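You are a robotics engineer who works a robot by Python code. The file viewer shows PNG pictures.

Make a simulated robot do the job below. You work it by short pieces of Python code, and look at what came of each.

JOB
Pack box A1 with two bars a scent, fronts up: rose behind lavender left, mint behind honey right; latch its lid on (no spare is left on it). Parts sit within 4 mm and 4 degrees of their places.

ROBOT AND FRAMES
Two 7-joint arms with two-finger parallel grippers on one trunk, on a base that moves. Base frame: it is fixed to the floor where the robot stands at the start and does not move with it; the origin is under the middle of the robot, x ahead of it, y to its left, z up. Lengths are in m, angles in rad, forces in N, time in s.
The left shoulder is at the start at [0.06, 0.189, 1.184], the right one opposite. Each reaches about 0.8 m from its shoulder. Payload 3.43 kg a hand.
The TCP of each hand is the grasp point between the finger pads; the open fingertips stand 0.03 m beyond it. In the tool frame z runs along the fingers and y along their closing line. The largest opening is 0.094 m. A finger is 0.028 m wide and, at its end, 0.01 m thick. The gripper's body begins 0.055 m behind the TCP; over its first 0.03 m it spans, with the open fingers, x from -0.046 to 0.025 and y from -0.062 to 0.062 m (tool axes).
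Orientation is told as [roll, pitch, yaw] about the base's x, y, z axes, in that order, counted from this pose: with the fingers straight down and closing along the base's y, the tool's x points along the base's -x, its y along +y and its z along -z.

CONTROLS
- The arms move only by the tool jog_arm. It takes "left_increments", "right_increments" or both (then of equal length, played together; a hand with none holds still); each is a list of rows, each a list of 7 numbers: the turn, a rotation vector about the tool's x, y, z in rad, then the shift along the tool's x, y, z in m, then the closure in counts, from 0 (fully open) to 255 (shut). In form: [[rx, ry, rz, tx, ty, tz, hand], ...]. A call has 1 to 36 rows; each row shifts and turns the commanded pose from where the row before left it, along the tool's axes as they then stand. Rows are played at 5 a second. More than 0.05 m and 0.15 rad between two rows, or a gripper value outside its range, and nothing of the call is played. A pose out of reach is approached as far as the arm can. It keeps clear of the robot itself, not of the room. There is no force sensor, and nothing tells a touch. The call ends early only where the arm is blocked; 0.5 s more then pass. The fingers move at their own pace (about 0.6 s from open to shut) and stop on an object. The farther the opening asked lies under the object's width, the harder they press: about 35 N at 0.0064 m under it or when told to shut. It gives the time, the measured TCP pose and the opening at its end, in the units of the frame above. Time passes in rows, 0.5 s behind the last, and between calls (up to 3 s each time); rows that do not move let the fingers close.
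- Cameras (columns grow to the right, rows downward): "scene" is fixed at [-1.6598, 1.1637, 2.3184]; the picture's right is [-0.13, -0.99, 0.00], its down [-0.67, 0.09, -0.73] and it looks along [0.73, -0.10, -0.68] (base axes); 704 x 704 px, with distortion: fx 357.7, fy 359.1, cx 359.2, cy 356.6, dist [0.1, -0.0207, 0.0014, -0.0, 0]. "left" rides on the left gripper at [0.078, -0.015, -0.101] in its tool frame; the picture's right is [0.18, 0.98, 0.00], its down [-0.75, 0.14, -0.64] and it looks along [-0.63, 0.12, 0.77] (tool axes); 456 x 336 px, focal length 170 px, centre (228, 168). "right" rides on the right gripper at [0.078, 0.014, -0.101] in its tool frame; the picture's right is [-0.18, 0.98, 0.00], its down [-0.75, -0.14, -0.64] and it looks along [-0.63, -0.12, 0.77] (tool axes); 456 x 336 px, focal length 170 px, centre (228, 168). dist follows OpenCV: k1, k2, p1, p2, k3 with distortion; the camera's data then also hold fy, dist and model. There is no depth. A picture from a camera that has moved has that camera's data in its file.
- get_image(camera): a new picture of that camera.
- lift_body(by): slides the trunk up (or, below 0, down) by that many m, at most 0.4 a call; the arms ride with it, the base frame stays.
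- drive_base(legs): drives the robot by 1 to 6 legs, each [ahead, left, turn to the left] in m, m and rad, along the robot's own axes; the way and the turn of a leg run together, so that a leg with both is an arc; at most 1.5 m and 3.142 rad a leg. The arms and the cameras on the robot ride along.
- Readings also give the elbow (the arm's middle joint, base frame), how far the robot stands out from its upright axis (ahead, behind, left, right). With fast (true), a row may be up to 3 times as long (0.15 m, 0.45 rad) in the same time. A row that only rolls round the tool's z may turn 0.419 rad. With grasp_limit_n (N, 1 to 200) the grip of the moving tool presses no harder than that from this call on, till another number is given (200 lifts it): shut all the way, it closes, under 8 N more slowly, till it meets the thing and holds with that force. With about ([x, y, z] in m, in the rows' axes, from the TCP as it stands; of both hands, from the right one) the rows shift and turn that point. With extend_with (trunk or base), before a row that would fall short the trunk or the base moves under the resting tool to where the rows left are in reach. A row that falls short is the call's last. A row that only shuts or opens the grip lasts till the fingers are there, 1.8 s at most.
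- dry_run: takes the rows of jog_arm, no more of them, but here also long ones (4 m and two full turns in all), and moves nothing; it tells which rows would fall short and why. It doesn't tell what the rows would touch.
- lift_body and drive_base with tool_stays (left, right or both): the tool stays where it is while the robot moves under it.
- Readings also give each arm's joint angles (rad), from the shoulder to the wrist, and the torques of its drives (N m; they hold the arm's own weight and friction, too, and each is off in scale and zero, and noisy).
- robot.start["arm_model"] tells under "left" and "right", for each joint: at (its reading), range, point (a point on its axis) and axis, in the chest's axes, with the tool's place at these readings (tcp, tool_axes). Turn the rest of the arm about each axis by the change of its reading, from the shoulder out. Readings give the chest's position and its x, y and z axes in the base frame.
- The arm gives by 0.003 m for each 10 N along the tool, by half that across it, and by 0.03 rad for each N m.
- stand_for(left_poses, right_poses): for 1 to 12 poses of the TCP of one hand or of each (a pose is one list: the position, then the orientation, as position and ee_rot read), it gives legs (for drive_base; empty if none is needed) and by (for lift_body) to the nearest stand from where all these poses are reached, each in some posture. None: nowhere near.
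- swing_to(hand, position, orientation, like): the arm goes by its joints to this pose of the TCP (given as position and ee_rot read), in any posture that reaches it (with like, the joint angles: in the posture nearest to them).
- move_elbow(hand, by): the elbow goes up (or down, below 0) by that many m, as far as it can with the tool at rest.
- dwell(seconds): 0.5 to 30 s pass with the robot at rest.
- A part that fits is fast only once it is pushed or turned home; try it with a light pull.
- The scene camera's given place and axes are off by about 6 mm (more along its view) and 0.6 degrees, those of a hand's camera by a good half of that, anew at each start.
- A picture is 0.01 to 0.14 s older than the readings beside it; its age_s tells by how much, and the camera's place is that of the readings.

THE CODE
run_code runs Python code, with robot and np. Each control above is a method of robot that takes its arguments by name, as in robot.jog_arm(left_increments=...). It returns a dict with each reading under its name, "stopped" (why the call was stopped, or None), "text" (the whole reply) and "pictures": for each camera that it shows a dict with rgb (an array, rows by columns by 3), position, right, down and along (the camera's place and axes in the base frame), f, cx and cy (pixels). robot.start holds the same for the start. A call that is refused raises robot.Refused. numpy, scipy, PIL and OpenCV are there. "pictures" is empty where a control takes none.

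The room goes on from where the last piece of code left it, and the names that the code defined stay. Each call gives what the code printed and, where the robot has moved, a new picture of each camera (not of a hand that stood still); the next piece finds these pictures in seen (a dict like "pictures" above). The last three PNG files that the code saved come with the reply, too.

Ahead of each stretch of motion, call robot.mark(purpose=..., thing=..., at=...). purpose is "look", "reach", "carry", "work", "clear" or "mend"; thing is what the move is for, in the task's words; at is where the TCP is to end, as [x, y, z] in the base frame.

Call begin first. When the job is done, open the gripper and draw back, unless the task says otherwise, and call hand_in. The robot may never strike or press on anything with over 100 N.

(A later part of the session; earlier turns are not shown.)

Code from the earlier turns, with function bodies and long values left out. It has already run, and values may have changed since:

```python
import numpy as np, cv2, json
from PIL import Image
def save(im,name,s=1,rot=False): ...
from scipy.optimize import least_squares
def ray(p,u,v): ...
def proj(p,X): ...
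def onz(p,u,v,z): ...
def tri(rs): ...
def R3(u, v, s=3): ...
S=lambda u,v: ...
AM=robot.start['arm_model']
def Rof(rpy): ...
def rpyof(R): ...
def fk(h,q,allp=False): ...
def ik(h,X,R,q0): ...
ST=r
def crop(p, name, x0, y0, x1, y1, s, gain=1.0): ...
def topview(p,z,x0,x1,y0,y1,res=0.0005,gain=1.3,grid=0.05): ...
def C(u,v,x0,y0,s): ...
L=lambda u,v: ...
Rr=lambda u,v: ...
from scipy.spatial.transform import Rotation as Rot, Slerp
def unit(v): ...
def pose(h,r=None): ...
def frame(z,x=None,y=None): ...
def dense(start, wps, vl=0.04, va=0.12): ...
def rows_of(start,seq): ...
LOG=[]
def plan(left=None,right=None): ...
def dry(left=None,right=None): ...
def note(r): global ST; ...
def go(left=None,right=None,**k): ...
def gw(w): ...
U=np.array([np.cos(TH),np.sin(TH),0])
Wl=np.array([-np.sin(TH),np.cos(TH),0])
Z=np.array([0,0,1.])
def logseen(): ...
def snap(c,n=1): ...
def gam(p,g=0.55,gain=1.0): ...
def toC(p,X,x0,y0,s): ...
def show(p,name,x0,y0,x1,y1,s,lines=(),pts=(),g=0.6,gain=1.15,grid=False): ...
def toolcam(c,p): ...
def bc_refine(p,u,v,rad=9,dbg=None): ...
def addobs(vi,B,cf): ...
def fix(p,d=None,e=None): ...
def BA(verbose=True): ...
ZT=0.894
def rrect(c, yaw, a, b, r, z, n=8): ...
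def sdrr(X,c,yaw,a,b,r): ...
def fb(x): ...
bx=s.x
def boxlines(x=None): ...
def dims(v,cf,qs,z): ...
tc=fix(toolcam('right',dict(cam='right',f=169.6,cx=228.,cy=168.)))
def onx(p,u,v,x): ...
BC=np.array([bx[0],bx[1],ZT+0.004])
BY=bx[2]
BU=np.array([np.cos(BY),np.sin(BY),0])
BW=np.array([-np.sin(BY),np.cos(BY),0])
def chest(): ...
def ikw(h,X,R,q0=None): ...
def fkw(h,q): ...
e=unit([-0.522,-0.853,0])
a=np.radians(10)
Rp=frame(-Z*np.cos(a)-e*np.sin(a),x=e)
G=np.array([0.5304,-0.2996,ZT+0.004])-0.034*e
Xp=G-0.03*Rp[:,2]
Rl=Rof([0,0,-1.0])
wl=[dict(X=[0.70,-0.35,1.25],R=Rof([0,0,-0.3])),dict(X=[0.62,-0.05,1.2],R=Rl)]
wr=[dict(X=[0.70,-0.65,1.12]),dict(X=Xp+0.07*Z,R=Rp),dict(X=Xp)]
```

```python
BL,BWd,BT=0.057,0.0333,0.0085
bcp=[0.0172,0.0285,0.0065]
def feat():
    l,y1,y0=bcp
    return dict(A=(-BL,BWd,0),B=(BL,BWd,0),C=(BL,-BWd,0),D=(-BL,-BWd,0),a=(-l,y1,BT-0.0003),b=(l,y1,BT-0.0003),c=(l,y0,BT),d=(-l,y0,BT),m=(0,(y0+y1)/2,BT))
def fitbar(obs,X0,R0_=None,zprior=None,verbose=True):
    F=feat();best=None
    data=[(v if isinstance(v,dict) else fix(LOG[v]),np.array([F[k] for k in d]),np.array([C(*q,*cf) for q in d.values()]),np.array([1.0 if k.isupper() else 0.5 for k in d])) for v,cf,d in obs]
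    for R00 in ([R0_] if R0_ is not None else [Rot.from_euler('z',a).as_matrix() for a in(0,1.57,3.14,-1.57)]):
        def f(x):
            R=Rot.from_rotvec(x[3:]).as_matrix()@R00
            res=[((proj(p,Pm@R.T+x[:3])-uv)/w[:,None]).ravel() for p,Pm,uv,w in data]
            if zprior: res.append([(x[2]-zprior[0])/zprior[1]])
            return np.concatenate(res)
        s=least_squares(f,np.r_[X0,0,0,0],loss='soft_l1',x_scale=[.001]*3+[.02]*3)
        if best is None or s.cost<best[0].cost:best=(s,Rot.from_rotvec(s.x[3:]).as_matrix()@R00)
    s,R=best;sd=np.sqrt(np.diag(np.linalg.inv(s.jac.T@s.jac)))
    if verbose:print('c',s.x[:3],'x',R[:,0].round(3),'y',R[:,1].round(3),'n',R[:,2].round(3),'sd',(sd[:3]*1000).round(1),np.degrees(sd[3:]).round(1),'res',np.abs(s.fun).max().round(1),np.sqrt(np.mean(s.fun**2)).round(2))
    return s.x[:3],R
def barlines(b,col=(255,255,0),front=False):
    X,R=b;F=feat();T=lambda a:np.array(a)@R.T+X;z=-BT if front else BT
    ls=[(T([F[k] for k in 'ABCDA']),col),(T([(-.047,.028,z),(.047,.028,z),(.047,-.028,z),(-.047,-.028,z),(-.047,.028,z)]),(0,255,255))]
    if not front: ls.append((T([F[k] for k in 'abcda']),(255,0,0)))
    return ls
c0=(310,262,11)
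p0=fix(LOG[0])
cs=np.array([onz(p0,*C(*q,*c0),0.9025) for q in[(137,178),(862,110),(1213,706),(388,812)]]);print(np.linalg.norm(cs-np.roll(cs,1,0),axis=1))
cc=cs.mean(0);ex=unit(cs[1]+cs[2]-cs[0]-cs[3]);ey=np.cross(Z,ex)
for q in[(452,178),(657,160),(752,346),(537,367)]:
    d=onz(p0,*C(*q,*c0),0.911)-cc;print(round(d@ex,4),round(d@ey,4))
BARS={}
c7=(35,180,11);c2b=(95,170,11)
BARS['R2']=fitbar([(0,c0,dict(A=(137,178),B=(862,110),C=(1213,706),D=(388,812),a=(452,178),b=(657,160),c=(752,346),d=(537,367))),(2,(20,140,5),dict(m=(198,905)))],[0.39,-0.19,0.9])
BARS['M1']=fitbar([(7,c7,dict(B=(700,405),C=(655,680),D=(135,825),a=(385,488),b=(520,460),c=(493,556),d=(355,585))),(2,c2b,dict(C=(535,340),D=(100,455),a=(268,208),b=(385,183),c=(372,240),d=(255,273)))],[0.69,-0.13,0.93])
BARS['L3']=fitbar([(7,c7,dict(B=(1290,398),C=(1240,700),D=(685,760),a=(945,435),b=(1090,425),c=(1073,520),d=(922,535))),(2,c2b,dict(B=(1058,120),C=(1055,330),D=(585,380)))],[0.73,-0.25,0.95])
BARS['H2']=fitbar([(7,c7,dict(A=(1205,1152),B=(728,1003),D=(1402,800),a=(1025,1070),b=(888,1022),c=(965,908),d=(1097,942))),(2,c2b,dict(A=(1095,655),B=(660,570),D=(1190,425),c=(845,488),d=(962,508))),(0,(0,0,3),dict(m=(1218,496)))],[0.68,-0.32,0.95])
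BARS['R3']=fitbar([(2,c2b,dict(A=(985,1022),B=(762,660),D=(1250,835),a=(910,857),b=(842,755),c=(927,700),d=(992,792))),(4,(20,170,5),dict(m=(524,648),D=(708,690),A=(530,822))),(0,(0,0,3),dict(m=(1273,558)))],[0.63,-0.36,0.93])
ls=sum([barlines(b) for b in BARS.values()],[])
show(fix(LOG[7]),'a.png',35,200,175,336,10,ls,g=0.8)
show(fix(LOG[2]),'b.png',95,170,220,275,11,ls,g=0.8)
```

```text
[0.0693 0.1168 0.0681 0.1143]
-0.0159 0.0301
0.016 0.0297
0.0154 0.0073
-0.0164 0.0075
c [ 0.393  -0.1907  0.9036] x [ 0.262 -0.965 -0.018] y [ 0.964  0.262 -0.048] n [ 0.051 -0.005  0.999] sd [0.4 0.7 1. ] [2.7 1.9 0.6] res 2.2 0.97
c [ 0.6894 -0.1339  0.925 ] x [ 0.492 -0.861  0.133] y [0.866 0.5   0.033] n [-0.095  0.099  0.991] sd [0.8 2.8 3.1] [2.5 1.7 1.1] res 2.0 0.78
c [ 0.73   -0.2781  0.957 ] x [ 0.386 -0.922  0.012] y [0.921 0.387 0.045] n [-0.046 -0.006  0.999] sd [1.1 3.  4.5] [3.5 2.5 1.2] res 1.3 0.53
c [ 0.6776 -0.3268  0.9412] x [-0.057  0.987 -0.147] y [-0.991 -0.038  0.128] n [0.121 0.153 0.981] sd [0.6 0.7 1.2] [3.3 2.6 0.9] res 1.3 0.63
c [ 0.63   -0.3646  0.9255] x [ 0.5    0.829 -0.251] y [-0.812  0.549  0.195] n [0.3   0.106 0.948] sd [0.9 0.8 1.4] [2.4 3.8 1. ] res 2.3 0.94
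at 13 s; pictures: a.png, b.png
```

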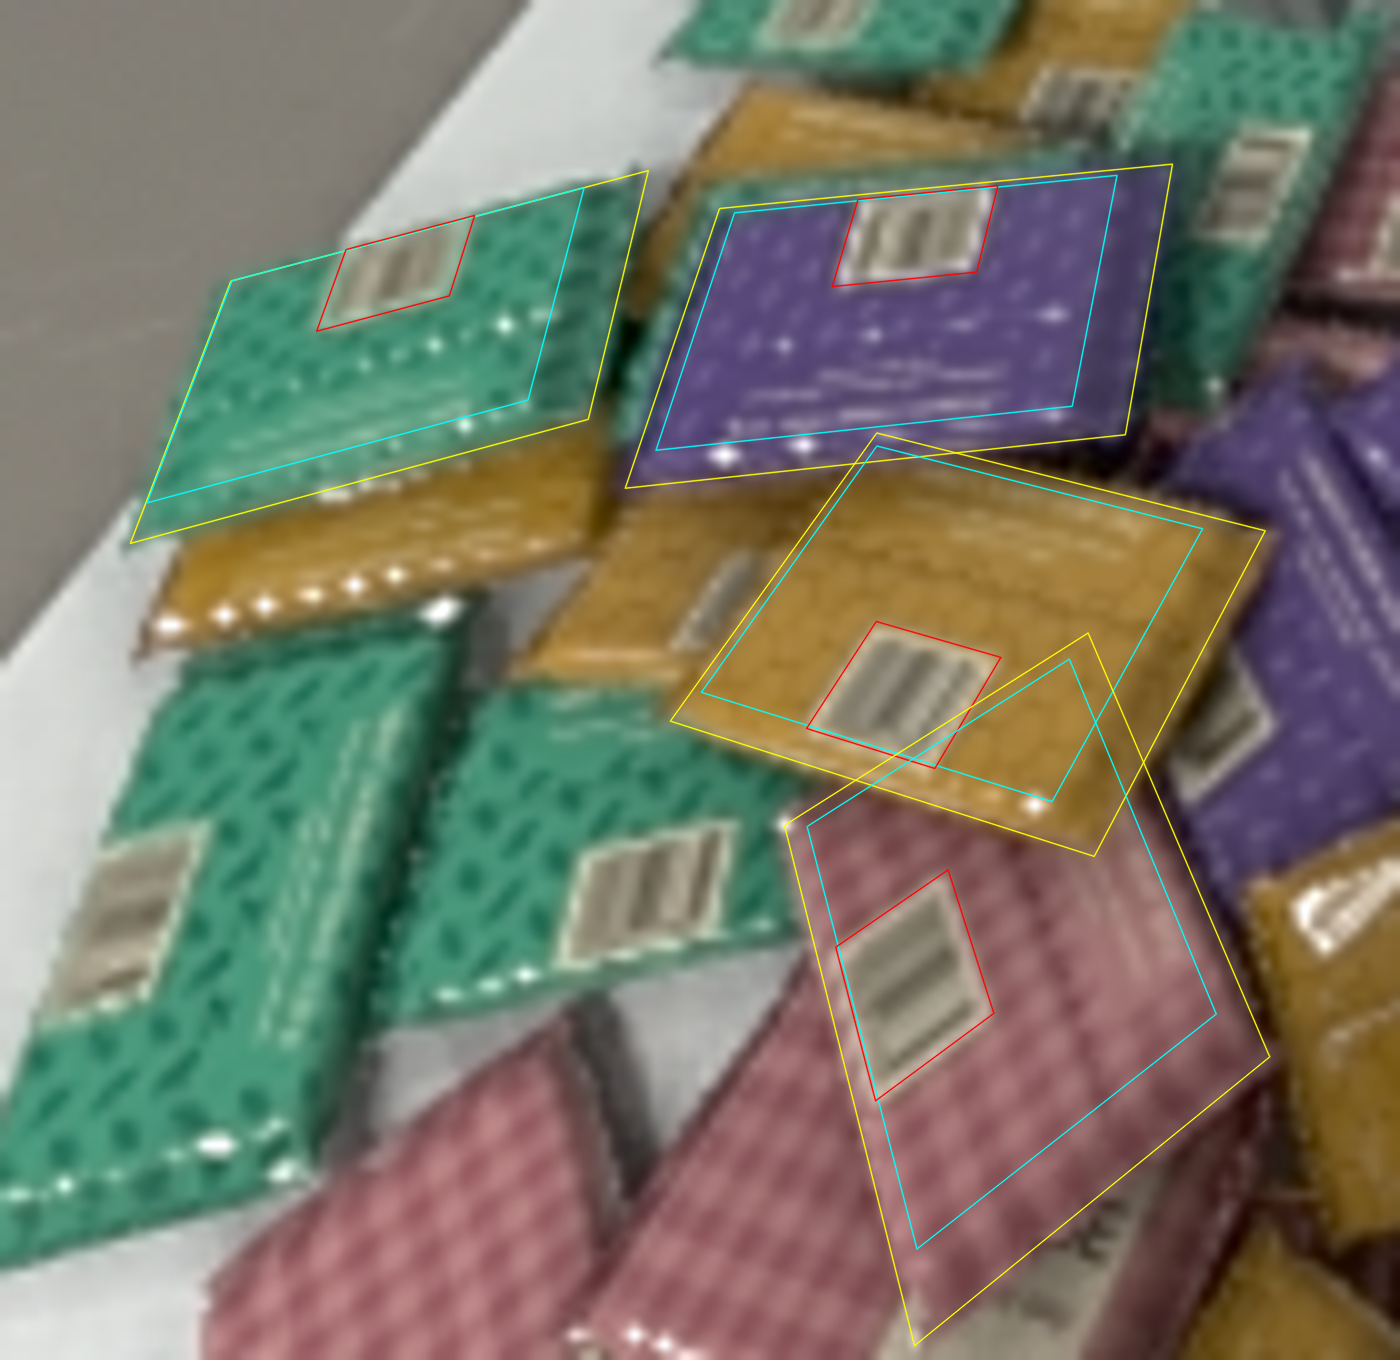

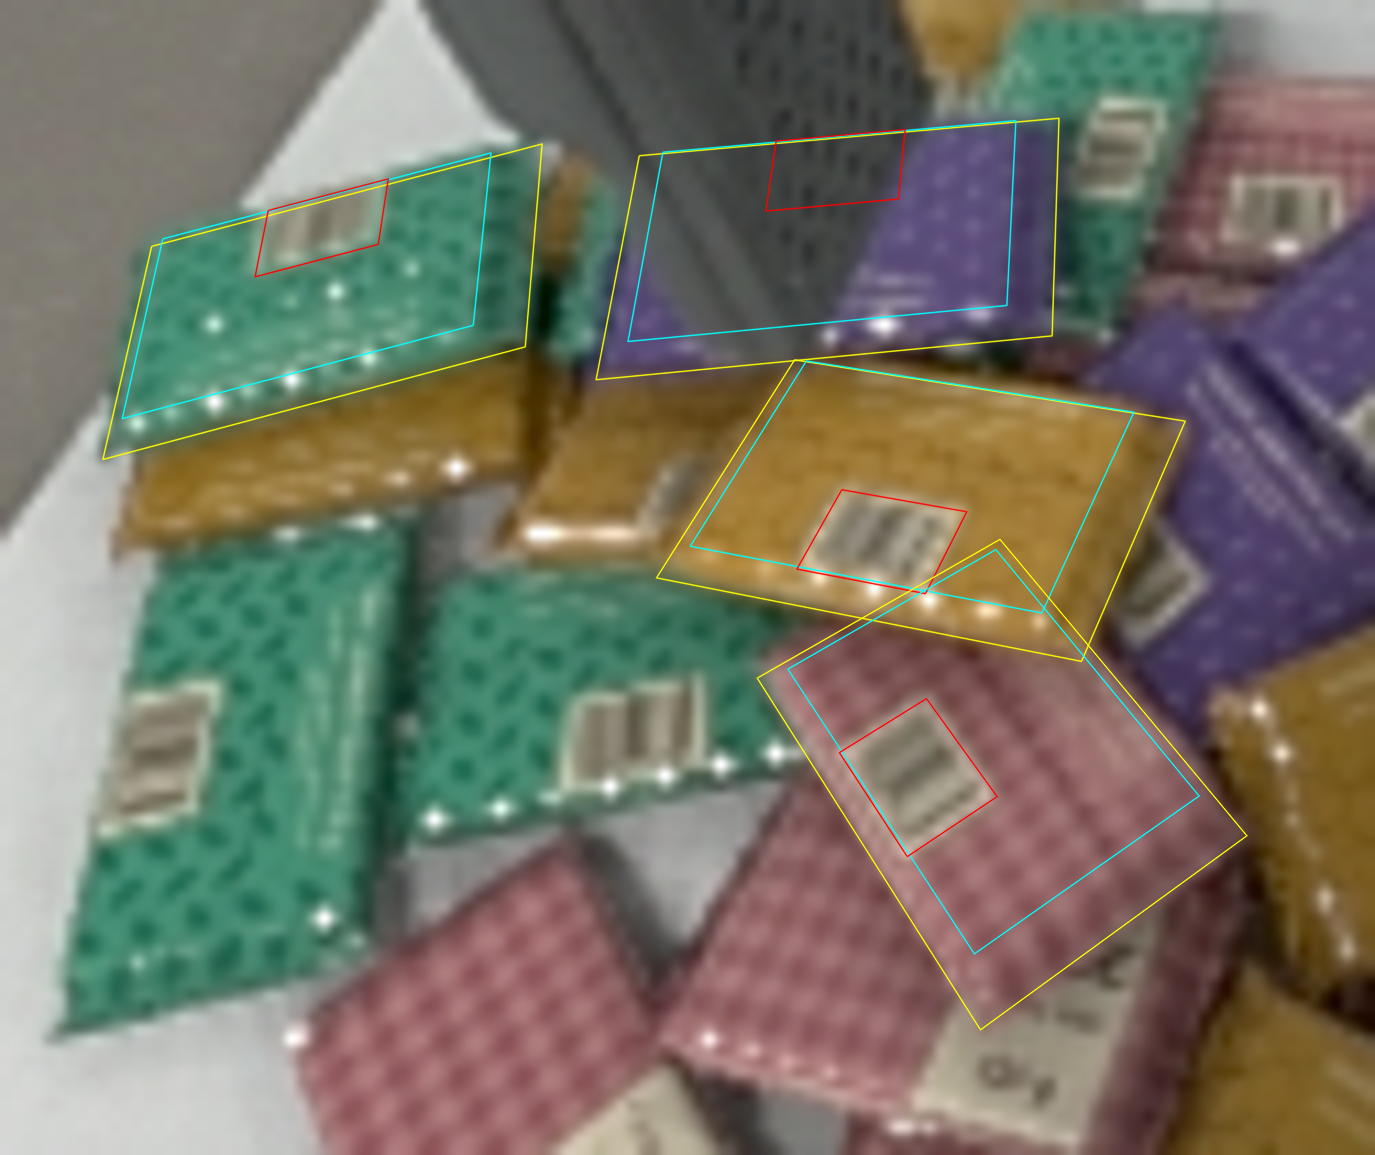

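```python
bcp=[0.0162,0.0295,0.0073];BL,BWd=0.0575,0.0338
c_,A_=chest();HC=c_+0.38*U;HC[2]=1.15;print(HC)
def hdir(psi): return np.cos(psi)*Z+np.sin(psi)*U   # camera side at the hand-over
for psi in np.radians([0,90,180,-90]):
    RL=frame(-Wl,x=hdir(psi));RR=frame(Wl,x=hdir(psi))
    for h,R,X in(('left',RL,HC+0.0245*Wl),('right',RR,HC-0.0255*Wl)):
        best=None
        for j5 in(1.5,-1.5):
            for j7 in(-2,0,2):
                q,e=ikw(h,X,R,[0,0.6,0.4,1.8,j5,-1.5,j7])
                if e<1e-3 and (best is None or abs(q[6])<abs(best[6])):best=q
        print(round(np.degrees(psi)),h,best)
def placepose(row,col,layer,phi,theta,uc,wc,drop=0.0):
    # row +1 back,-1 front; col +1 left,-1 right. returns bar centre & hand frame (hand square to the bar)
    x=-col*BW
    z=-Z*np.cos(phi)+row*BU*np.sin(phi)
    R=frame(z,x=x)
    R=Rot.from_rotvec(unit(np.cross(R[:,0],-R[:,2]))*theta).as_matrix()@R   # raise the +x end
    pts=np.array([(sx*0.050,sy*0.030,BT) for sx in(1,-1) for sy in(1,-1)])@R.T
    c=BC+row*uc*BU+col*wc*BW;c[2]=BC[2]+layer*2*BT-pts[:,2].min()+drop
    return c,R
for row in(1,-1):
    for col in(1,-1):
        c,R=placepose(row,col,0,np.radians(14 if row==1 else 8),np.radians(0 if row==1 else 12),0.034,0.058)
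        X=c-R@[-0.024,0,0.0255]
        for dz in(0,0.15):
            q,e=ikw('right',X+dz*Z,R,[0.2,0.9,0.2,1.3,0,0.8,-1.57*col]);print(row,col,X+dz*Z,q,round(e,4))
```

```text
[ 0.7055 -0.5802  1.15  ]
0 left [ 0.1206  0.59    1.0425  1.3426 -1.6915 -1.5908 -2.9771]
0 right [ 0.1351  0.5905  1.042   1.3433 -1.7022 -1.5929 -2.978 ]
90 left [ 0.1205  0.7552  0.7341  1.5811 -1.6927 -1.5792 -1.501 ]
90 right [ 0.1351  0.7554  0.7348  1.581  -1.7036 -1.5803 -1.5018]
180 left [ 0.1205  0.8792  0.506   1.7401 -1.693  -1.5725  0.0153]
180 right [ 0.1351  0.8792  0.5066  1.7407 -1.704  -1.573   0.0142]
-90 left [ 0.1205  0.9609  0.355   1.8385 -1.693  -1.569   1.5572]
-90 right [ 0.1351  0.9609  0.355   1.8394 -1.7039 -1.5692  1.5563]
1 1 [ 0.8602 -0.8447  0.9382] [ 0.2365  0.8403  0.8735  1.0258  0.4042  0.1817 -2.2578] 0.0
1 1 [ 0.8602 -0.8447  1.0882] [ 0.2367  0.5928  0.4539  1.5745  0.2481  0.2941 -2.0976] 0.0
1 -1 [ 0.8717 -0.9117  0.9382] [0.3872 0.9488 0.7258 1.0132 0.4308 0.2544 0.7161] 0.0
1 -1 [ 0.8717 -0.9117  1.0882] [0.3874 0.6628 0.4167 1.4738 0.2872 0.3806 0.8668] 0.0
-1 1 [ 0.8024 -0.8486  0.9503] [ 0.1112  0.9895  0.4763  1.3394 -0.505   0.4903 -1.292 ] 0.0
-1 1 [ 0.8024 -0.8486  1.1003] [ 0.1113  0.6386  0.3348  1.6193 -0.3692  0.6834 -1.4543] 0.0
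-1 -1 [ 0.8158 -0.9272  0.9503] [0.4615 1.1878 0.2678 1.1671 0.1663 0.7501 0.9283] 0.0
-1 -1 [ 0.8158 -0.9272  1.1003] [0.4617 0.8222 0.219  1.3922 0.1404 0.9372 0.9668] 0.0
at 13 s; pictures: none, as the robot has not moved
```

```python
ZL=0.0245
def grasp(b,s,ox,zl=ZL,n=None):
    # s: camera toward s*x_b ; ox: bar centre along tool x
    c,R=b;Rh=frame(-(R[:,2] if n is None else unit(n)),x=s*R[:,0])
    return c-Rh@[ox,0,zl],Rh
Xg,Rg=grasp(BARS['M1'],-1,-0.022)
print(Xg,ikw('left',Xg,Rg,[0.7,0.9,0.4,1.3,0,0.5,-1.8]))
Xh=Xg-0.065*Rg[:,2]
w=[dict(X=Xh+[0.02,-0.06,0.08],R=Rg,g=gw(0.086)),dict(X=Xh)]
dry(left=w)
robot.mark(purpose="reach",thing="first mint bar",at=[float(a) for a in Xg])
r=go(left=w)
p=snap('left',3)
show(fix(p),'a.png',120,150,340,336,6,barlines(BARS['M1']),g=0.8)
```

```text
[ 0.6763 -0.1125  0.9464] (array([ 0.7445,  1.0313,  0.4786,  1.1959,  0.3096,  0.4667, -2.1809]), np.float64(8.803432483152288e-06))
rows [15]
every row is in reach
left rows 15 t 16.8 pos [ 0.6694 -0.1058  1.0102] err mm [-0.7  0.3 -0.6] rot err [ 0.001 -0.003 -0.002] w 0.086 q [0.768, 0.984, 0.182, 1.518, 0.3, 0.489, -2.194]
chest [0.3273, -0.6185, 1.3231] log 7
snap left 8 [ 0.6097 -0.0344  1.0983] [0. 0. 0.] None
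at 17 s; pictures: scene, left, a.png
```

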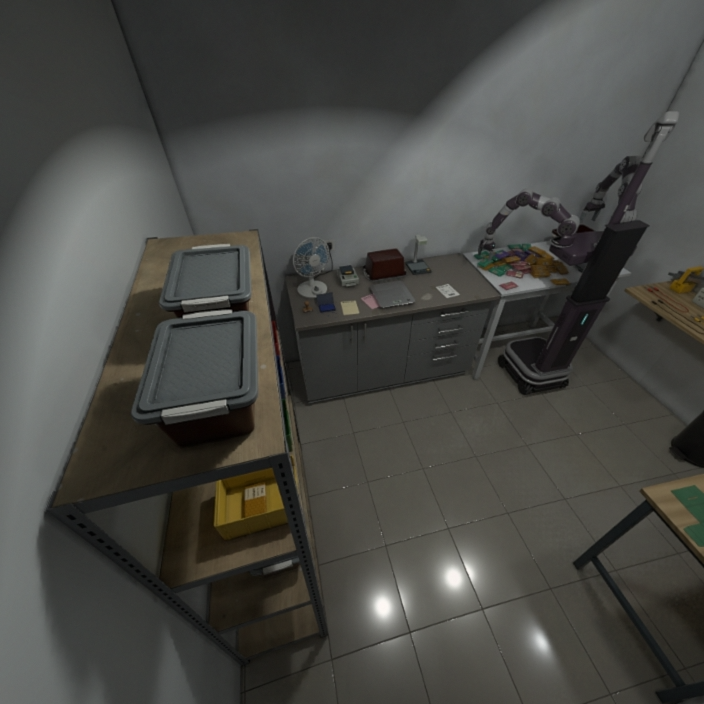

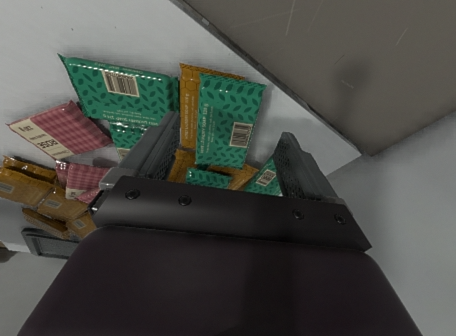

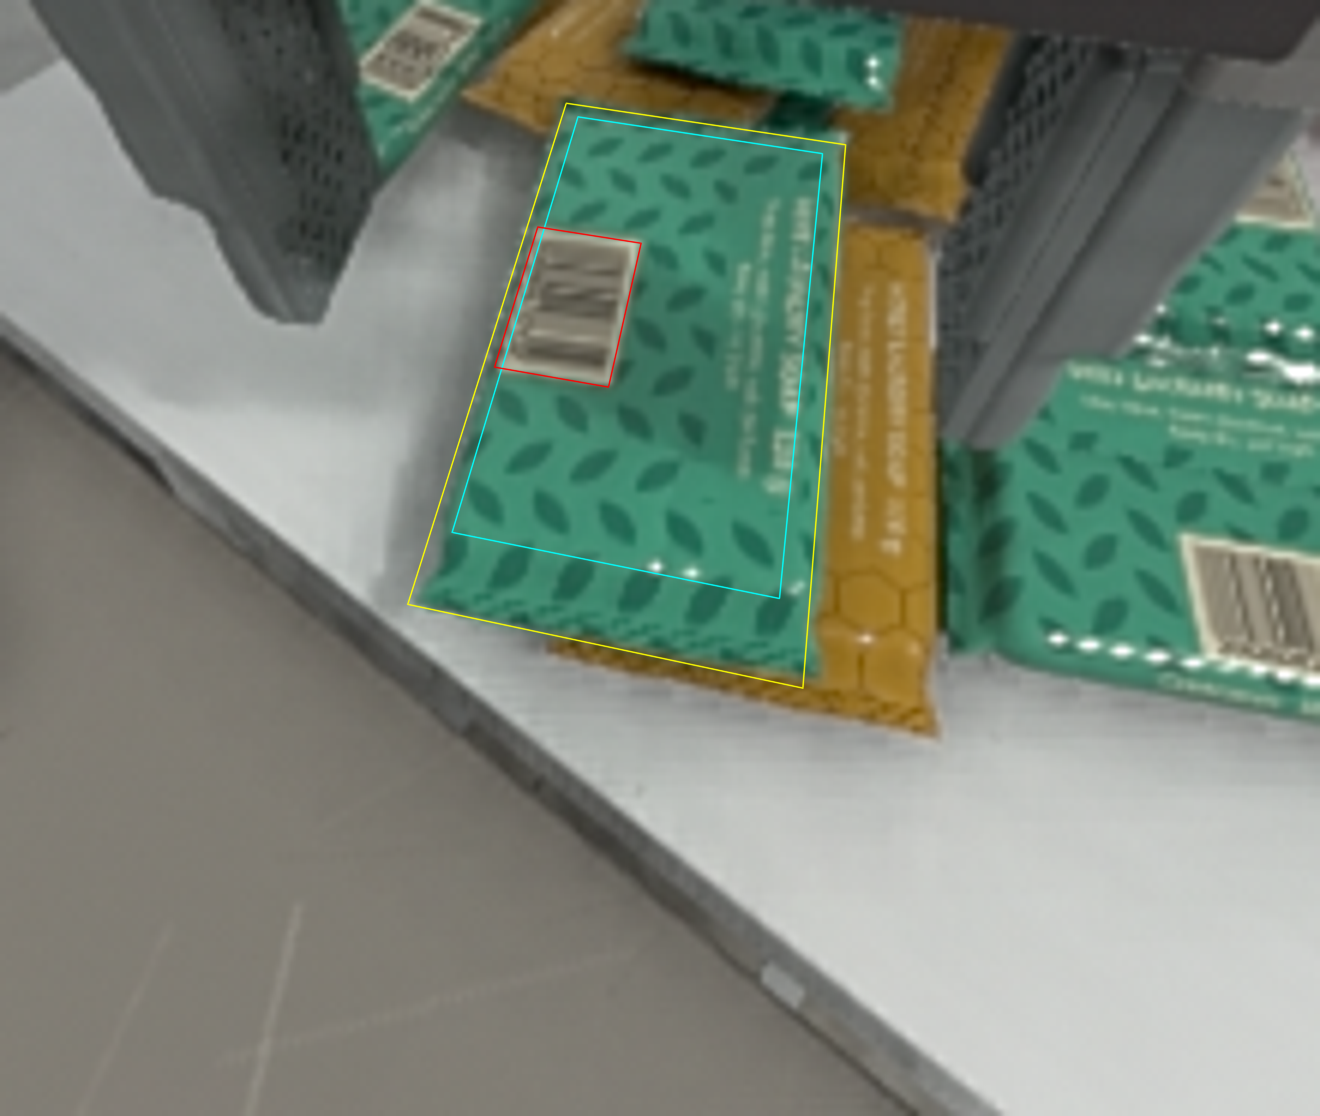

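```python
BARS['M1']=fitbar([(7,c7,dict(B=(700,405),C=(655,680),D=(135,825),a=(385,488),b=(520,460),c=(493,556),d=(355,585))),(2,c2b,dict(C=(535,340),D=(100,455),a=(268,208),b=(385,183),c=(372,240),d=(255,273))),
 (8,(120,150,6),dict(A=(420,597),D=(822,680),C=(845,135),a=(503,365),b=(541,230),c=(638,243),d=(612,382)))],*BARS['M1'])
Xg,Rg=grasp(BARS['M1'],-1,-0.022);print(Xg,pose('left')[1].T@(Xg-pose('left')[0]))
r=go(left=[dict(X=Xg,R=Rg,v=0.022,stop=1),dict(hold=1),dict(g=255,hold=1)],grasp_limit_n=28)
p=snap('left',2)
show(fix(p),'a.png',100,130,360,336,5,barlines(BARS['M1']),g=0.8)
```

```text
c [ 0.6888 -0.1349  0.9256] x [ 0.512 -0.852  0.113] y [0.857 0.516 0.005] n [-0.063  0.094  0.994] sd [0.4 0.4 0.6] [1.1 1.3 0.5] res 2.2 0.77
[ 0.676  -0.1138  0.9475] [-0.0018 -0.0005  0.0635]
left rows 7 t 19.3 pos [ 0.6766 -0.1153  0.9493] err mm [ 0.6 -1.5  1.8] rot err [0.    0.003 0.005] w 0.0679 q [0.73, 1.152, 0.195, 1.398, 0.26, 0.436, -2.1]
chest [0.3272, -0.6184, 1.3231] log 8
snap left 9 [ 0.6173 -0.0454  1.0394] [0. 0. 0.] None
at 19 s; pictures: scene, left, a.png
```

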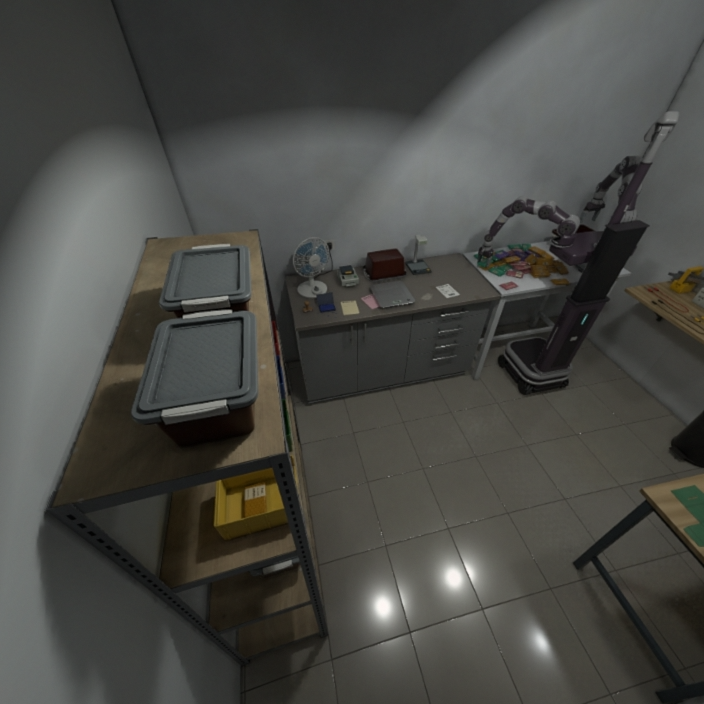

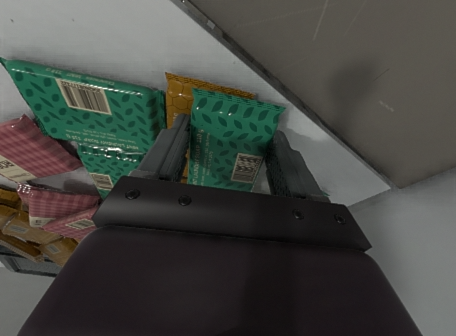

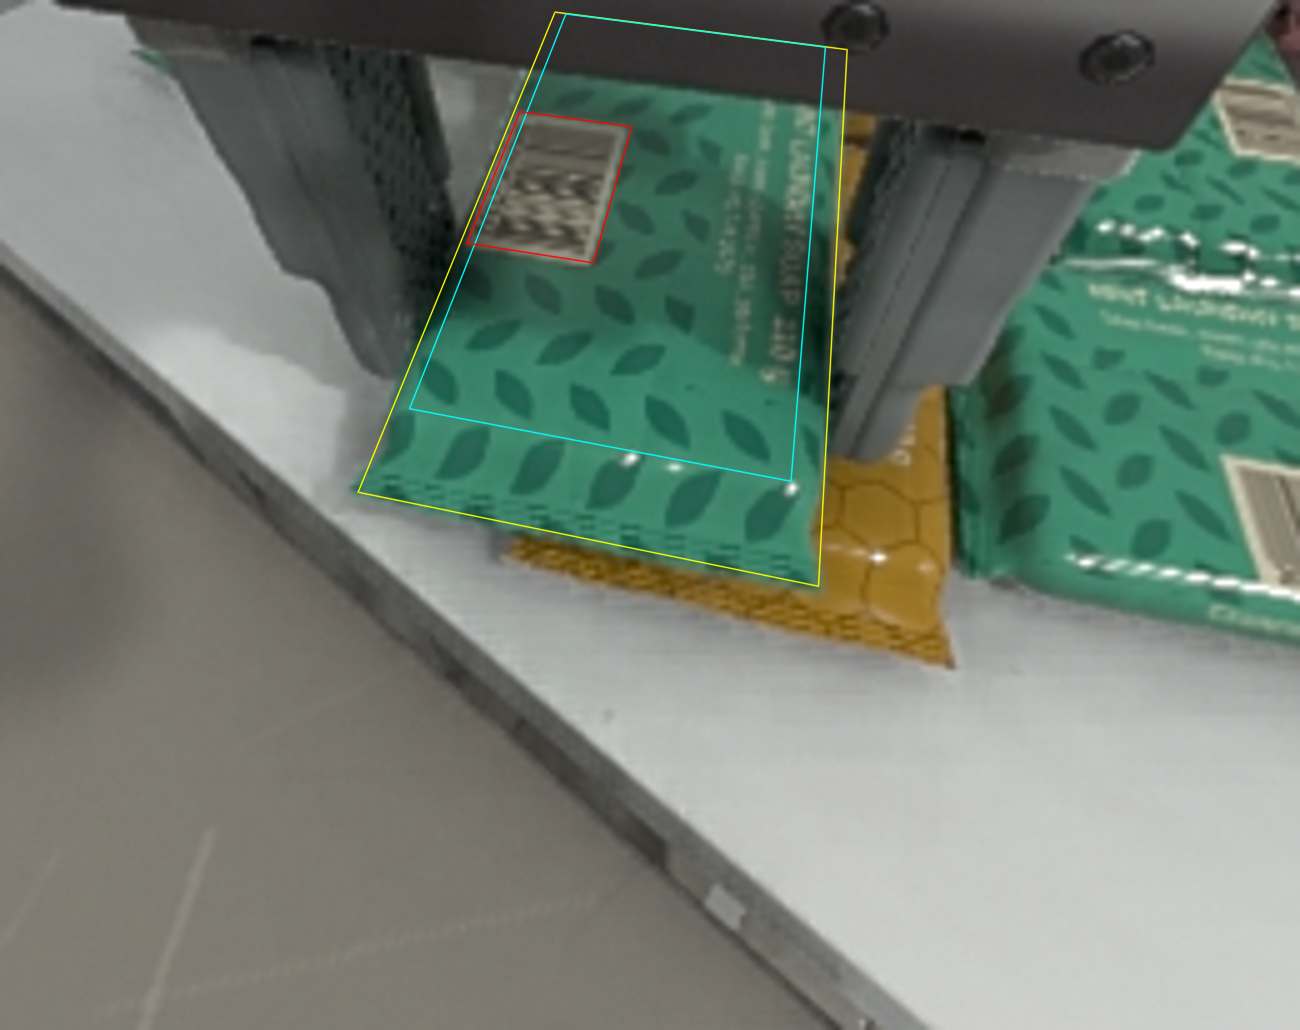

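```python
def qH(h,X,R,j7):
    q,e=ikw(h,X,R,[0.12,0.85,0.45,1.8,-1.7,-1.57,j7]);assert e<1e-3,(e,q);return q
def j7of(psi): return ((psi-np.pi+np.pi)%(2*np.pi))-np.pi    # psi=180 ->0, -90 ->1.57, 90 ->-1.57
def swingpath(h,qd,qh,n=14,jn=-0.32):
    # joint path from a fingers-down posture qd to the hand-over posture qh, crossing the straight wrist in the arm's plane
    l1=np.hypot(max(qd[5]-0.22,0),qd[4]*0.3)+0.05;l2=min(qd[5],0.22)-jn;l3=1.65
    sk=np.cumsum([0,l1,l2,l3]);sk/=sk[-1]
    out=[]
    ss=np.unique(np.r_[sk,np.linspace(sk[1],sk[2],3),np.linspace(sk[2],1,8)])
    for s in ss:
        q=qd+(qh-qd)*s
        if s<=sk[2]+1e-9:
            q[4]=np.interp(s,sk[:3],[qd[4],0,0]);q[5]=np.interp(s,sk[:3],[qd[5],min(qd[5],0.22),jn])
        else:
            t=(s-sk[2])/(1-sk[2]);a=np.array([jn,0.]);b=qh[5]*np.array([np.cos(qh[4]),np.sin(qh[4])]);m=np.array([jn-0.22,0.05])
            v=(1-t)**2*a+2*t*(1-t)*m+t*t*b
            q[5]=-np.linalg.norm(v);q[4]=np.arctan2(-v[1],-v[0])
        q[6]=(qd[4]+qd[6])+((qh[4]+qh[6])-(qd[4]+qd[6]))*s-q[4]
        out.append(q)
    return out
def wq(h,qs,**k): return [dict(X=fkw(h,q)[0],R=fkw(h,q)[1],w=0.14,v=0.045,**k) for q in qs]
def HO(psiR,same,oxR=-0.024,oxL=0.022):
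    xr=hdir(psiR);RR=frame(Wl,x=xr);RL=frame(-Wl,x=xr if same else -xr)
    XR=HC-RR@[oxR,0,0.0255];XL=HC-RL@[oxL if same else -oxL,0,ZL]
    return XL,RL,XR,RR,j7of(psiR if same else psiR+np.pi),j7of(psiR)
def to_handover(psiR,same,lift=0.09,rpre=()):
    XL,RL,XR,RR,jl,jr=HO(psiR,same)
    X,R=pose('left');Xu=X-0.035*R[:,2];Xu2=Xu+(lift-0.035)*Z
    qd,_=ikw('left',Xu2,R);qs=swingpath('left',qd,qH('left',XL,RL,jl))
    wl=[dict(X=Xu,v=0.025)]+wq('left',qs);wl[-1].update(X=XL,R=RL)
    X,R=pose('right')
    if rpre: X,R=rpre[-1]['X'],rpre[-1].get('R',R)
    qd,_=ikw('right',X,R);XP=XR-0.05*Wl;qr=swingpath('right',qd,qH('right',XP,RR,jr))
    wr=list(rpre)+wq('right',qr[1:]);wr[-1].update(X=XP,R=RR)
    for w in wr[len(rpre):]:w['g']=gw(0.086)
    return wl,wr,qs,qr
wl,wr,qs,qr=to_handover(np.radians(-60),False)
for w,q in zip(wl[1:],qs):print(w['X'],q.round(2))
for w,q in zip(wr,qr[1:]):print(w['X'],q.round(2))
r=dry(left=wl,right=wr)
```

```text
[ 0.6745 -0.112   1.0391] [ 0.73  0.92  0.16  1.55  0.21  0.54 -2.04]
[ 0.7147 -0.1     1.0244] [ 0.64  0.93  0.2   1.57  0.    0.22 -1.96]
[ 0.7613 -0.1023  1.0267] [ 0.57  0.93  0.23  1.59  0.   -0.05 -2.05]
[ 0.805  -0.1122  1.0387] [ 0.51  0.94  0.26  1.6   0.   -0.32 -2.14]
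[ 0.8194 -0.15    1.0292] [ 0.45  0.94  0.28  1.62 -0.12 -0.37 -2.09]
[ 0.8303 -0.2022  1.0171] [ 0.39  0.94  0.31  1.63 -0.38 -0.4  -1.91]
[ 0.8338 -0.2687  1.0067] [ 0.34  0.95  0.33  1.64 -0.75 -0.46 -1.62]
[ 0.8258 -0.3473  1.0053] [ 0.28  0.95  0.35  1.65 -1.11 -0.6  -1.33]
[ 0.803  -0.4312  1.0221] [ 0.22  0.96  0.38  1.67 -1.38 -0.83 -1.14]
[ 0.7659 -0.5067  1.0659] [ 0.17  0.96  0.4   1.68 -1.56 -1.16 -1.04]
[ 0.7218 -0.5538  1.139 ] [ 0.11  0.96  0.43  1.69 -1.68 -1.58 -0.99]
[ 0.856  -0.9027  1.1303] [ 0.33  0.64  0.14  1.83  0.    0.22 -0.24]
[ 0.8878 -0.9084  1.1243] [ 0.33  0.66  0.18  1.83  0.   -0.05 -0.18]
[ 0.9143 -0.9127  1.1263] [ 0.33  0.69  0.22  1.83  0.   -0.32 -0.13]
[ 0.9061 -0.9006  1.1048] [ 0.33  0.71  0.26  1.83 -0.12 -0.36  0.04]
[ 0.8906 -0.8753  1.0792] [ 0.32  0.74  0.29  1.83 -0.39 -0.37  0.36]
[ 0.8658 -0.8367  1.0548] [ 0.32  0.76  0.33  1.83 -0.82 -0.41  0.83]
[ 0.83   -0.7864  1.0405] [ 0.32  0.78  0.36  1.83 -1.25 -0.54  1.32]
[ 0.7841 -0.73    1.0478] [ 0.31  0.81  0.4   1.83 -1.56 -0.78  1.68]
[ 0.7343 -0.6803  1.0876] [ 0.31  0.83  0.44  1.82 -1.76 -1.13  1.92]
[ 0.6928 -0.6575  1.162 ] [ 0.31  0.86  0.47  1.82 -1.88 -1.57  2.09]
rows [25, 25]
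every row is in reach
at 19 s; pictures: scene
```

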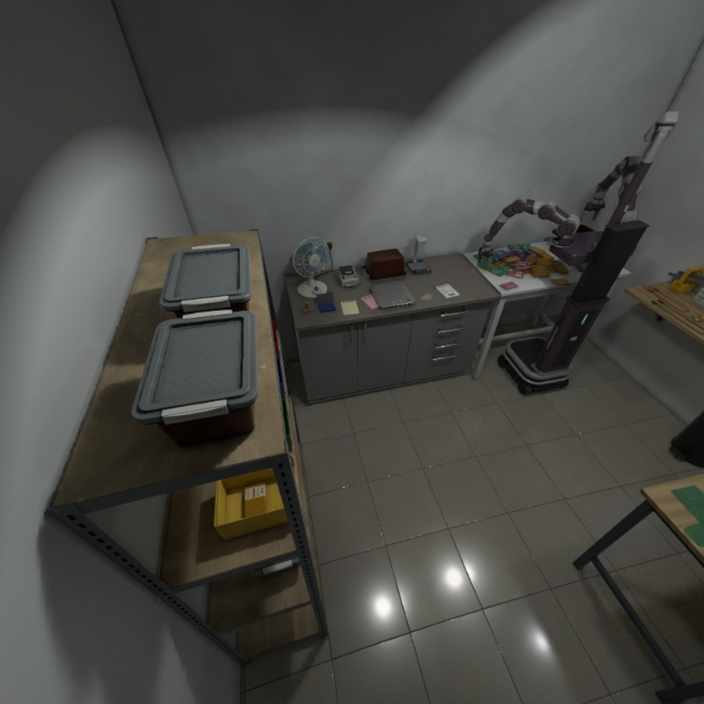

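```python
def straighten(h,qs,Xa,Xb,bulge=0.02,rise=0.01):
    c,A=chest();out=[];Rs=[fk(h,q)[1] for q in qs]
    ang=np.r_[0,np.cumsum([np.linalg.norm(Rot.from_matrix(a.T@b).as_rotvec()) for a,b in zip(Rs[:-1],Rs[1:])])];ss=ang/ang[-1]
    rg=np.array(AM[h]['range'])[:4]
    for q,s in zip(qs,ss):
        T=Xa+(Xb-Xa)*s+np.sin(np.pi*s)*(bulge*U+rise*Z)
        T[2]+=max(Xb[2]-Xa[2],0)*(1-(1-s)**2-s)
        t=A.T@(T-c)
        f=lambda x:np.r_[fk(h,np.r_[x,q[4:]])[0]-t,1e-3*(x-q[:4])]
        x=least_squares(f,np.clip(q[:4],rg[:,0]+1e-3,rg[:,1]-1e-3),bounds=(rg[:,0],rg[:,1])).x
        out.append(np.r_[x,q[4:]])
    return out
def handpts(w=0.094,bar=None):
    P_=[(sx*0.014,sy*(w/2+t),z) for sx in(1,-1) for sy in(1,-1) for t,z in((0,0.03),(0.01,0.03),(0.0145,0.003),(0.0145,-0.04))]
    P_+=[(x,y,z) for x in(-0.046,0.025) for y in(-0.062,0.062) for z in(-0.055,-0.085)]
    P_+=[(x,y,z) for x in(-0.05,0.04) for y in(-0.065,0.065) for z in(-0.09,-0.13)]
    P_+=[(0.085+dx,dy,-0.108+dz) for dx in(-0.02,0.02) for dy in(-0.04,0.04) for dz in(-0.022,0.022)]
    if bar is not None: P_+=[(bar+sx*BL,sy*0.0345,0.025+sz*BT) for sx in(1,-1) for sy in(1,-1) for sz in(1,-1)]
    return np.array(P_)
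def clear(h,seq,w=0.094,bar=None):
    Hp=handpts(w,bar);out=[]
    for X,R,g in seq:
        Q=Hp@R.T+X;d=Q-BC;u,v=d@BU,d@BW
        over=(abs(u)<0.125)&(abs(v)<0.19)
        out.append((Q[:,2].min(),Q[over,2].min() if over.any() else 9,((Q-[0.312,-0.117,0])@U).max()))
    return np.array(out)
def to_handover(psiR,same,lift=0.09,rpre=(),oxL=0.022,oxR=-0.024):
    XL,RL,XR,RR,jl,jr=HO(psiR,same,oxR,oxL)
    X,R=pose('left');Xu=X-0.035*R[:,2];Xu2=Xu+(lift-0.035)*Z
    qd,_=ikw('left',Xu2,R);qs=straighten('left',swingpath('left',qd,qH('left',XL,RL,jl)),Xu2,XL,0.03)
    wl=[dict(X=Xu,v=0.025)]+wq('left',qs);wl[-1].update(X=XL,R=RL)
    X,R=pose('right')
    if rpre: X,R=rpre[-1]['X'],rpre[-1].get('R',R)
    qd,_=ikw('right',X,R);XP=XR-0.05*Wl;qr=straighten('right',swingpath('right',qd,qH('right',XP,RR,jr)),X,XP)
    wr=list(rpre)+wq('right',qr[1:]);wr[-1].update(X=XP,R=RR)
    for w in wr[len(rpre):]:w['g']=gw(0.086)
    return wl,wr,qs,qr
wl,wr,qs,qr=to_handover(np.radians(-60),False)
for w,q in zip(wl[1:],qs):print(w['X'],q.round(2),w['R'][:,2].round(2))
for w,q in zip(wr,qr[1:]):print(w['X'],q.round(2),w['R'][:,2].round(2))
st,sq=plan(left=wl,right=wr)
print(np.hstack([clear('left',sq['left'],bar=-0.022),clear('right',sq['right'])]).round(3))
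r=dry(left=wl,right=wr)
```

```text
[ 0.6745 -0.112   1.0391] [ 0.73  0.92  0.16  1.55  0.21  0.54 -2.04] [ 0.06 -0.09 -0.99]
[ 0.6904 -0.1614  1.0641] [ 0.57  0.72  0.22  1.82  0.    0.22 -1.96] [ 0.12  0.1  -0.99]
[ 0.7025 -0.202   1.0824] [ 0.47  0.6   0.27  2.    0.   -0.05 -2.05] [ 0.26  0.17 -0.95]
[ 0.713  -0.2425  1.0983] [ 0.37  0.52  0.31  2.15  0.   -0.32 -2.14] [ 0.41  0.21 -0.89]
[ 0.7176 -0.2635  1.1056] [ 0.34  0.49  0.32  2.18 -0.12 -0.37 -2.09] [ 0.46  0.17 -0.87]
[ 0.7225 -0.2899  1.1138] [ 0.33  0.45  0.33  2.21 -0.38 -0.4  -1.91] [ 0.5   0.07 -0.86]
[ 0.7274 -0.324   1.1227] [ 0.33  0.43  0.34  2.22 -0.75 -0.46 -1.62] [ 0.54 -0.08 -0.84]
[ 0.731  -0.367   1.1314] [ 0.33  0.44  0.35  2.21 -1.11 -0.6  -1.33] [ 0.55 -0.3  -0.78]
[ 0.7318 -0.4195  1.1382] [ 0.32  0.51  0.37  2.14 -1.38 -0.83 -1.14] [ 0.5  -0.57 -0.65]
[ 0.7286 -0.4817  1.1413] [ 0.27  0.67  0.41  1.99 -1.56 -1.16 -1.04] [ 0.37 -0.84 -0.39]
[ 0.7218 -0.5538  1.139 ] [ 0.11  0.96  0.43  1.69 -1.68 -1.58 -0.99] [ 0.11 -0.99 -0.  ]
[ 0.7949 -0.8642  1.1655] [ 0.27  0.42  0.15  2.08  0.    0.22 -0.24] [ 0.27 -0.05 -0.96]
[ 0.7909 -0.846   1.1676] [ 0.23  0.35  0.2   2.21  0.   -0.05 -0.18] [ 0.42 -0.05 -0.91]
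[ 0.7863 -0.8278  1.1694] [ 0.18  0.31  0.25  2.31  0.   -0.32 -0.13] [ 0.55 -0.04 -0.83]
[ 0.7845 -0.8215  1.1699] [ 0.19  0.29  0.27  2.32 -0.12 -0.36  0.04] [ 0.57 -0.01 -0.82]
[ 0.7808 -0.8095  1.1708] [ 0.21  0.28  0.28  2.33 -0.39 -0.37  0.36] [ 0.57  0.08 -0.82]
[ 0.7742 -0.7912  1.1717] [ 0.25  0.28  0.29  2.31 -0.82 -0.41  0.83] [ 0.54  0.22 -0.82]
[ 0.7635 -0.7667  1.1719] [ 0.3   0.3   0.31  2.28 -1.25 -0.54  1.32] [ 0.46  0.41 -0.79]
[ 0.7471 -0.7361  1.1708] [ 0.36  0.38  0.34  2.21 -1.56 -0.78  1.68] [ 0.33  0.64 -0.69]
[ 0.7235 -0.6997  1.1675] [ 0.39  0.55  0.4   2.07 -1.76 -1.13  1.92] [ 0.14  0.89 -0.44]
[ 0.6928 -0.6575  1.162 ] [ 0.31  0.86  0.47  1.82 -1.88 -1.57  2.09] [-0.11  0.99  0.  ]
[[0.919 9.    0.438 1.131 1.131 0.45 ]
 [0.943 9.    0.437 1.13  1.13  0.441]
 [0.978 9.    0.436 1.129 1.129 0.432]
 [1.005 9.    0.436 1.13  1.13  0.427]
 [1.017 9.    0.435 1.132 1.132 0.429]
 [1.022 9.    0.435 1.137 1.137 0.429]
 [1.026 9.    0.439 1.131 1.131 0.427]
 [1.03  9.    0.443 1.125 1.125 0.424]
 [1.034 9.    0.449 1.119 1.119 0.42 ]
 [1.039 9.    0.452 1.115 1.115 0.415]
 [1.048 9.    0.455 1.111 1.111 0.41 ]
 [1.059 9.    0.455 1.108 1.108 0.405]
 [1.067 9.    0.454 1.107 1.107 0.4  ]
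 [1.071 9.    0.451 1.105 1.105 0.398]
 [1.072 9.    0.448 1.103 1.103 0.397]
 [1.073 9.    0.446 1.101 1.109 0.397]
 [1.074 9.    0.445 1.101 1.116 0.396]
 [1.075 9.    0.45  1.101 1.105 0.397]
 [1.076 9.    0.454 1.095 1.095 0.397]
 [1.077 9.    0.459 1.084 1.084 0.397]
 [1.077 9.    0.464 1.081 1.081 0.397]
 [1.065 9.    0.468 1.081 1.081 0.397]
 [1.055 9.    0.471 1.081 1.081 0.397]
 [1.052 9.    0.472 1.081 1.081 0.397]]
rows [24, 24]
every row is in reach
at 19 s; pictures: scene
```

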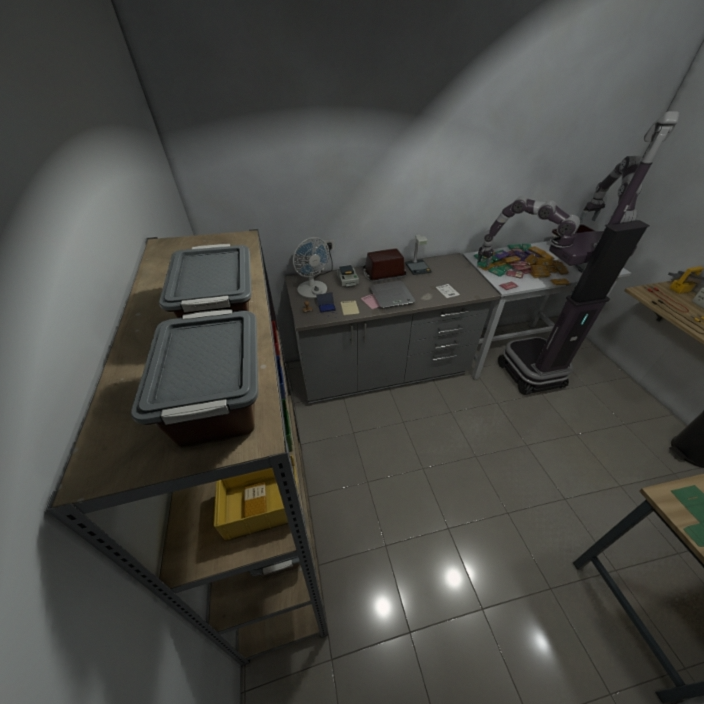

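```python
robot.mark(purpose="carry",thing="first mint bar, to the right hand to turn it front up",at=[float(a) for a in wl[-1]['X']])
r=go(left=wl,right=wr)
pl=snap('left',2);pr=snap('right',2)
XL_,RL_=pose('left')
bar=(XL_+RL_@[-0.022,0,ZL],np.stack([-RL_[:,0],RL_[:,1],-RL_[:,2]],1))
show(fix(pl),'a.png',100,130,360,336,5,barlines(bar),g=0.8)
show(fix(pr),'b.png',100,130,360,336,5,barlines(bar,front=True),g=0.8)
```

```text
left rows 24 t 25.5 pos [ 0.7193 -0.552   1.14  ] err mm [-2.5  1.8  1. ] rot err [-0.004 -0.002 -0.004] w 0.0679 q [0.119, 1.07, 0.232, 1.826, -1.696, -1.576, -1.038]
right rows 24 t 25.5 pos [ 0.692  -0.6586  1.1622] err mm [-0.8 -1.1  0.2] rot err [ 0.006 -0.002 -0.   ] w 0.0862 q [0.309, 1.052, 0.124, 2.04, -1.878, -1.553, 2.021]
chest [0.3288, -0.6188, 1.3262] log 9
snap left 10 [ 0.7683 -0.4456  1.0879] [0. 0. 0.] None
snap right 11 [ 0.6445 -0.7659  1.2123] [0. 0. 0.] None
at 26 s; pictures: scene, right, left, a.png, b.png
```

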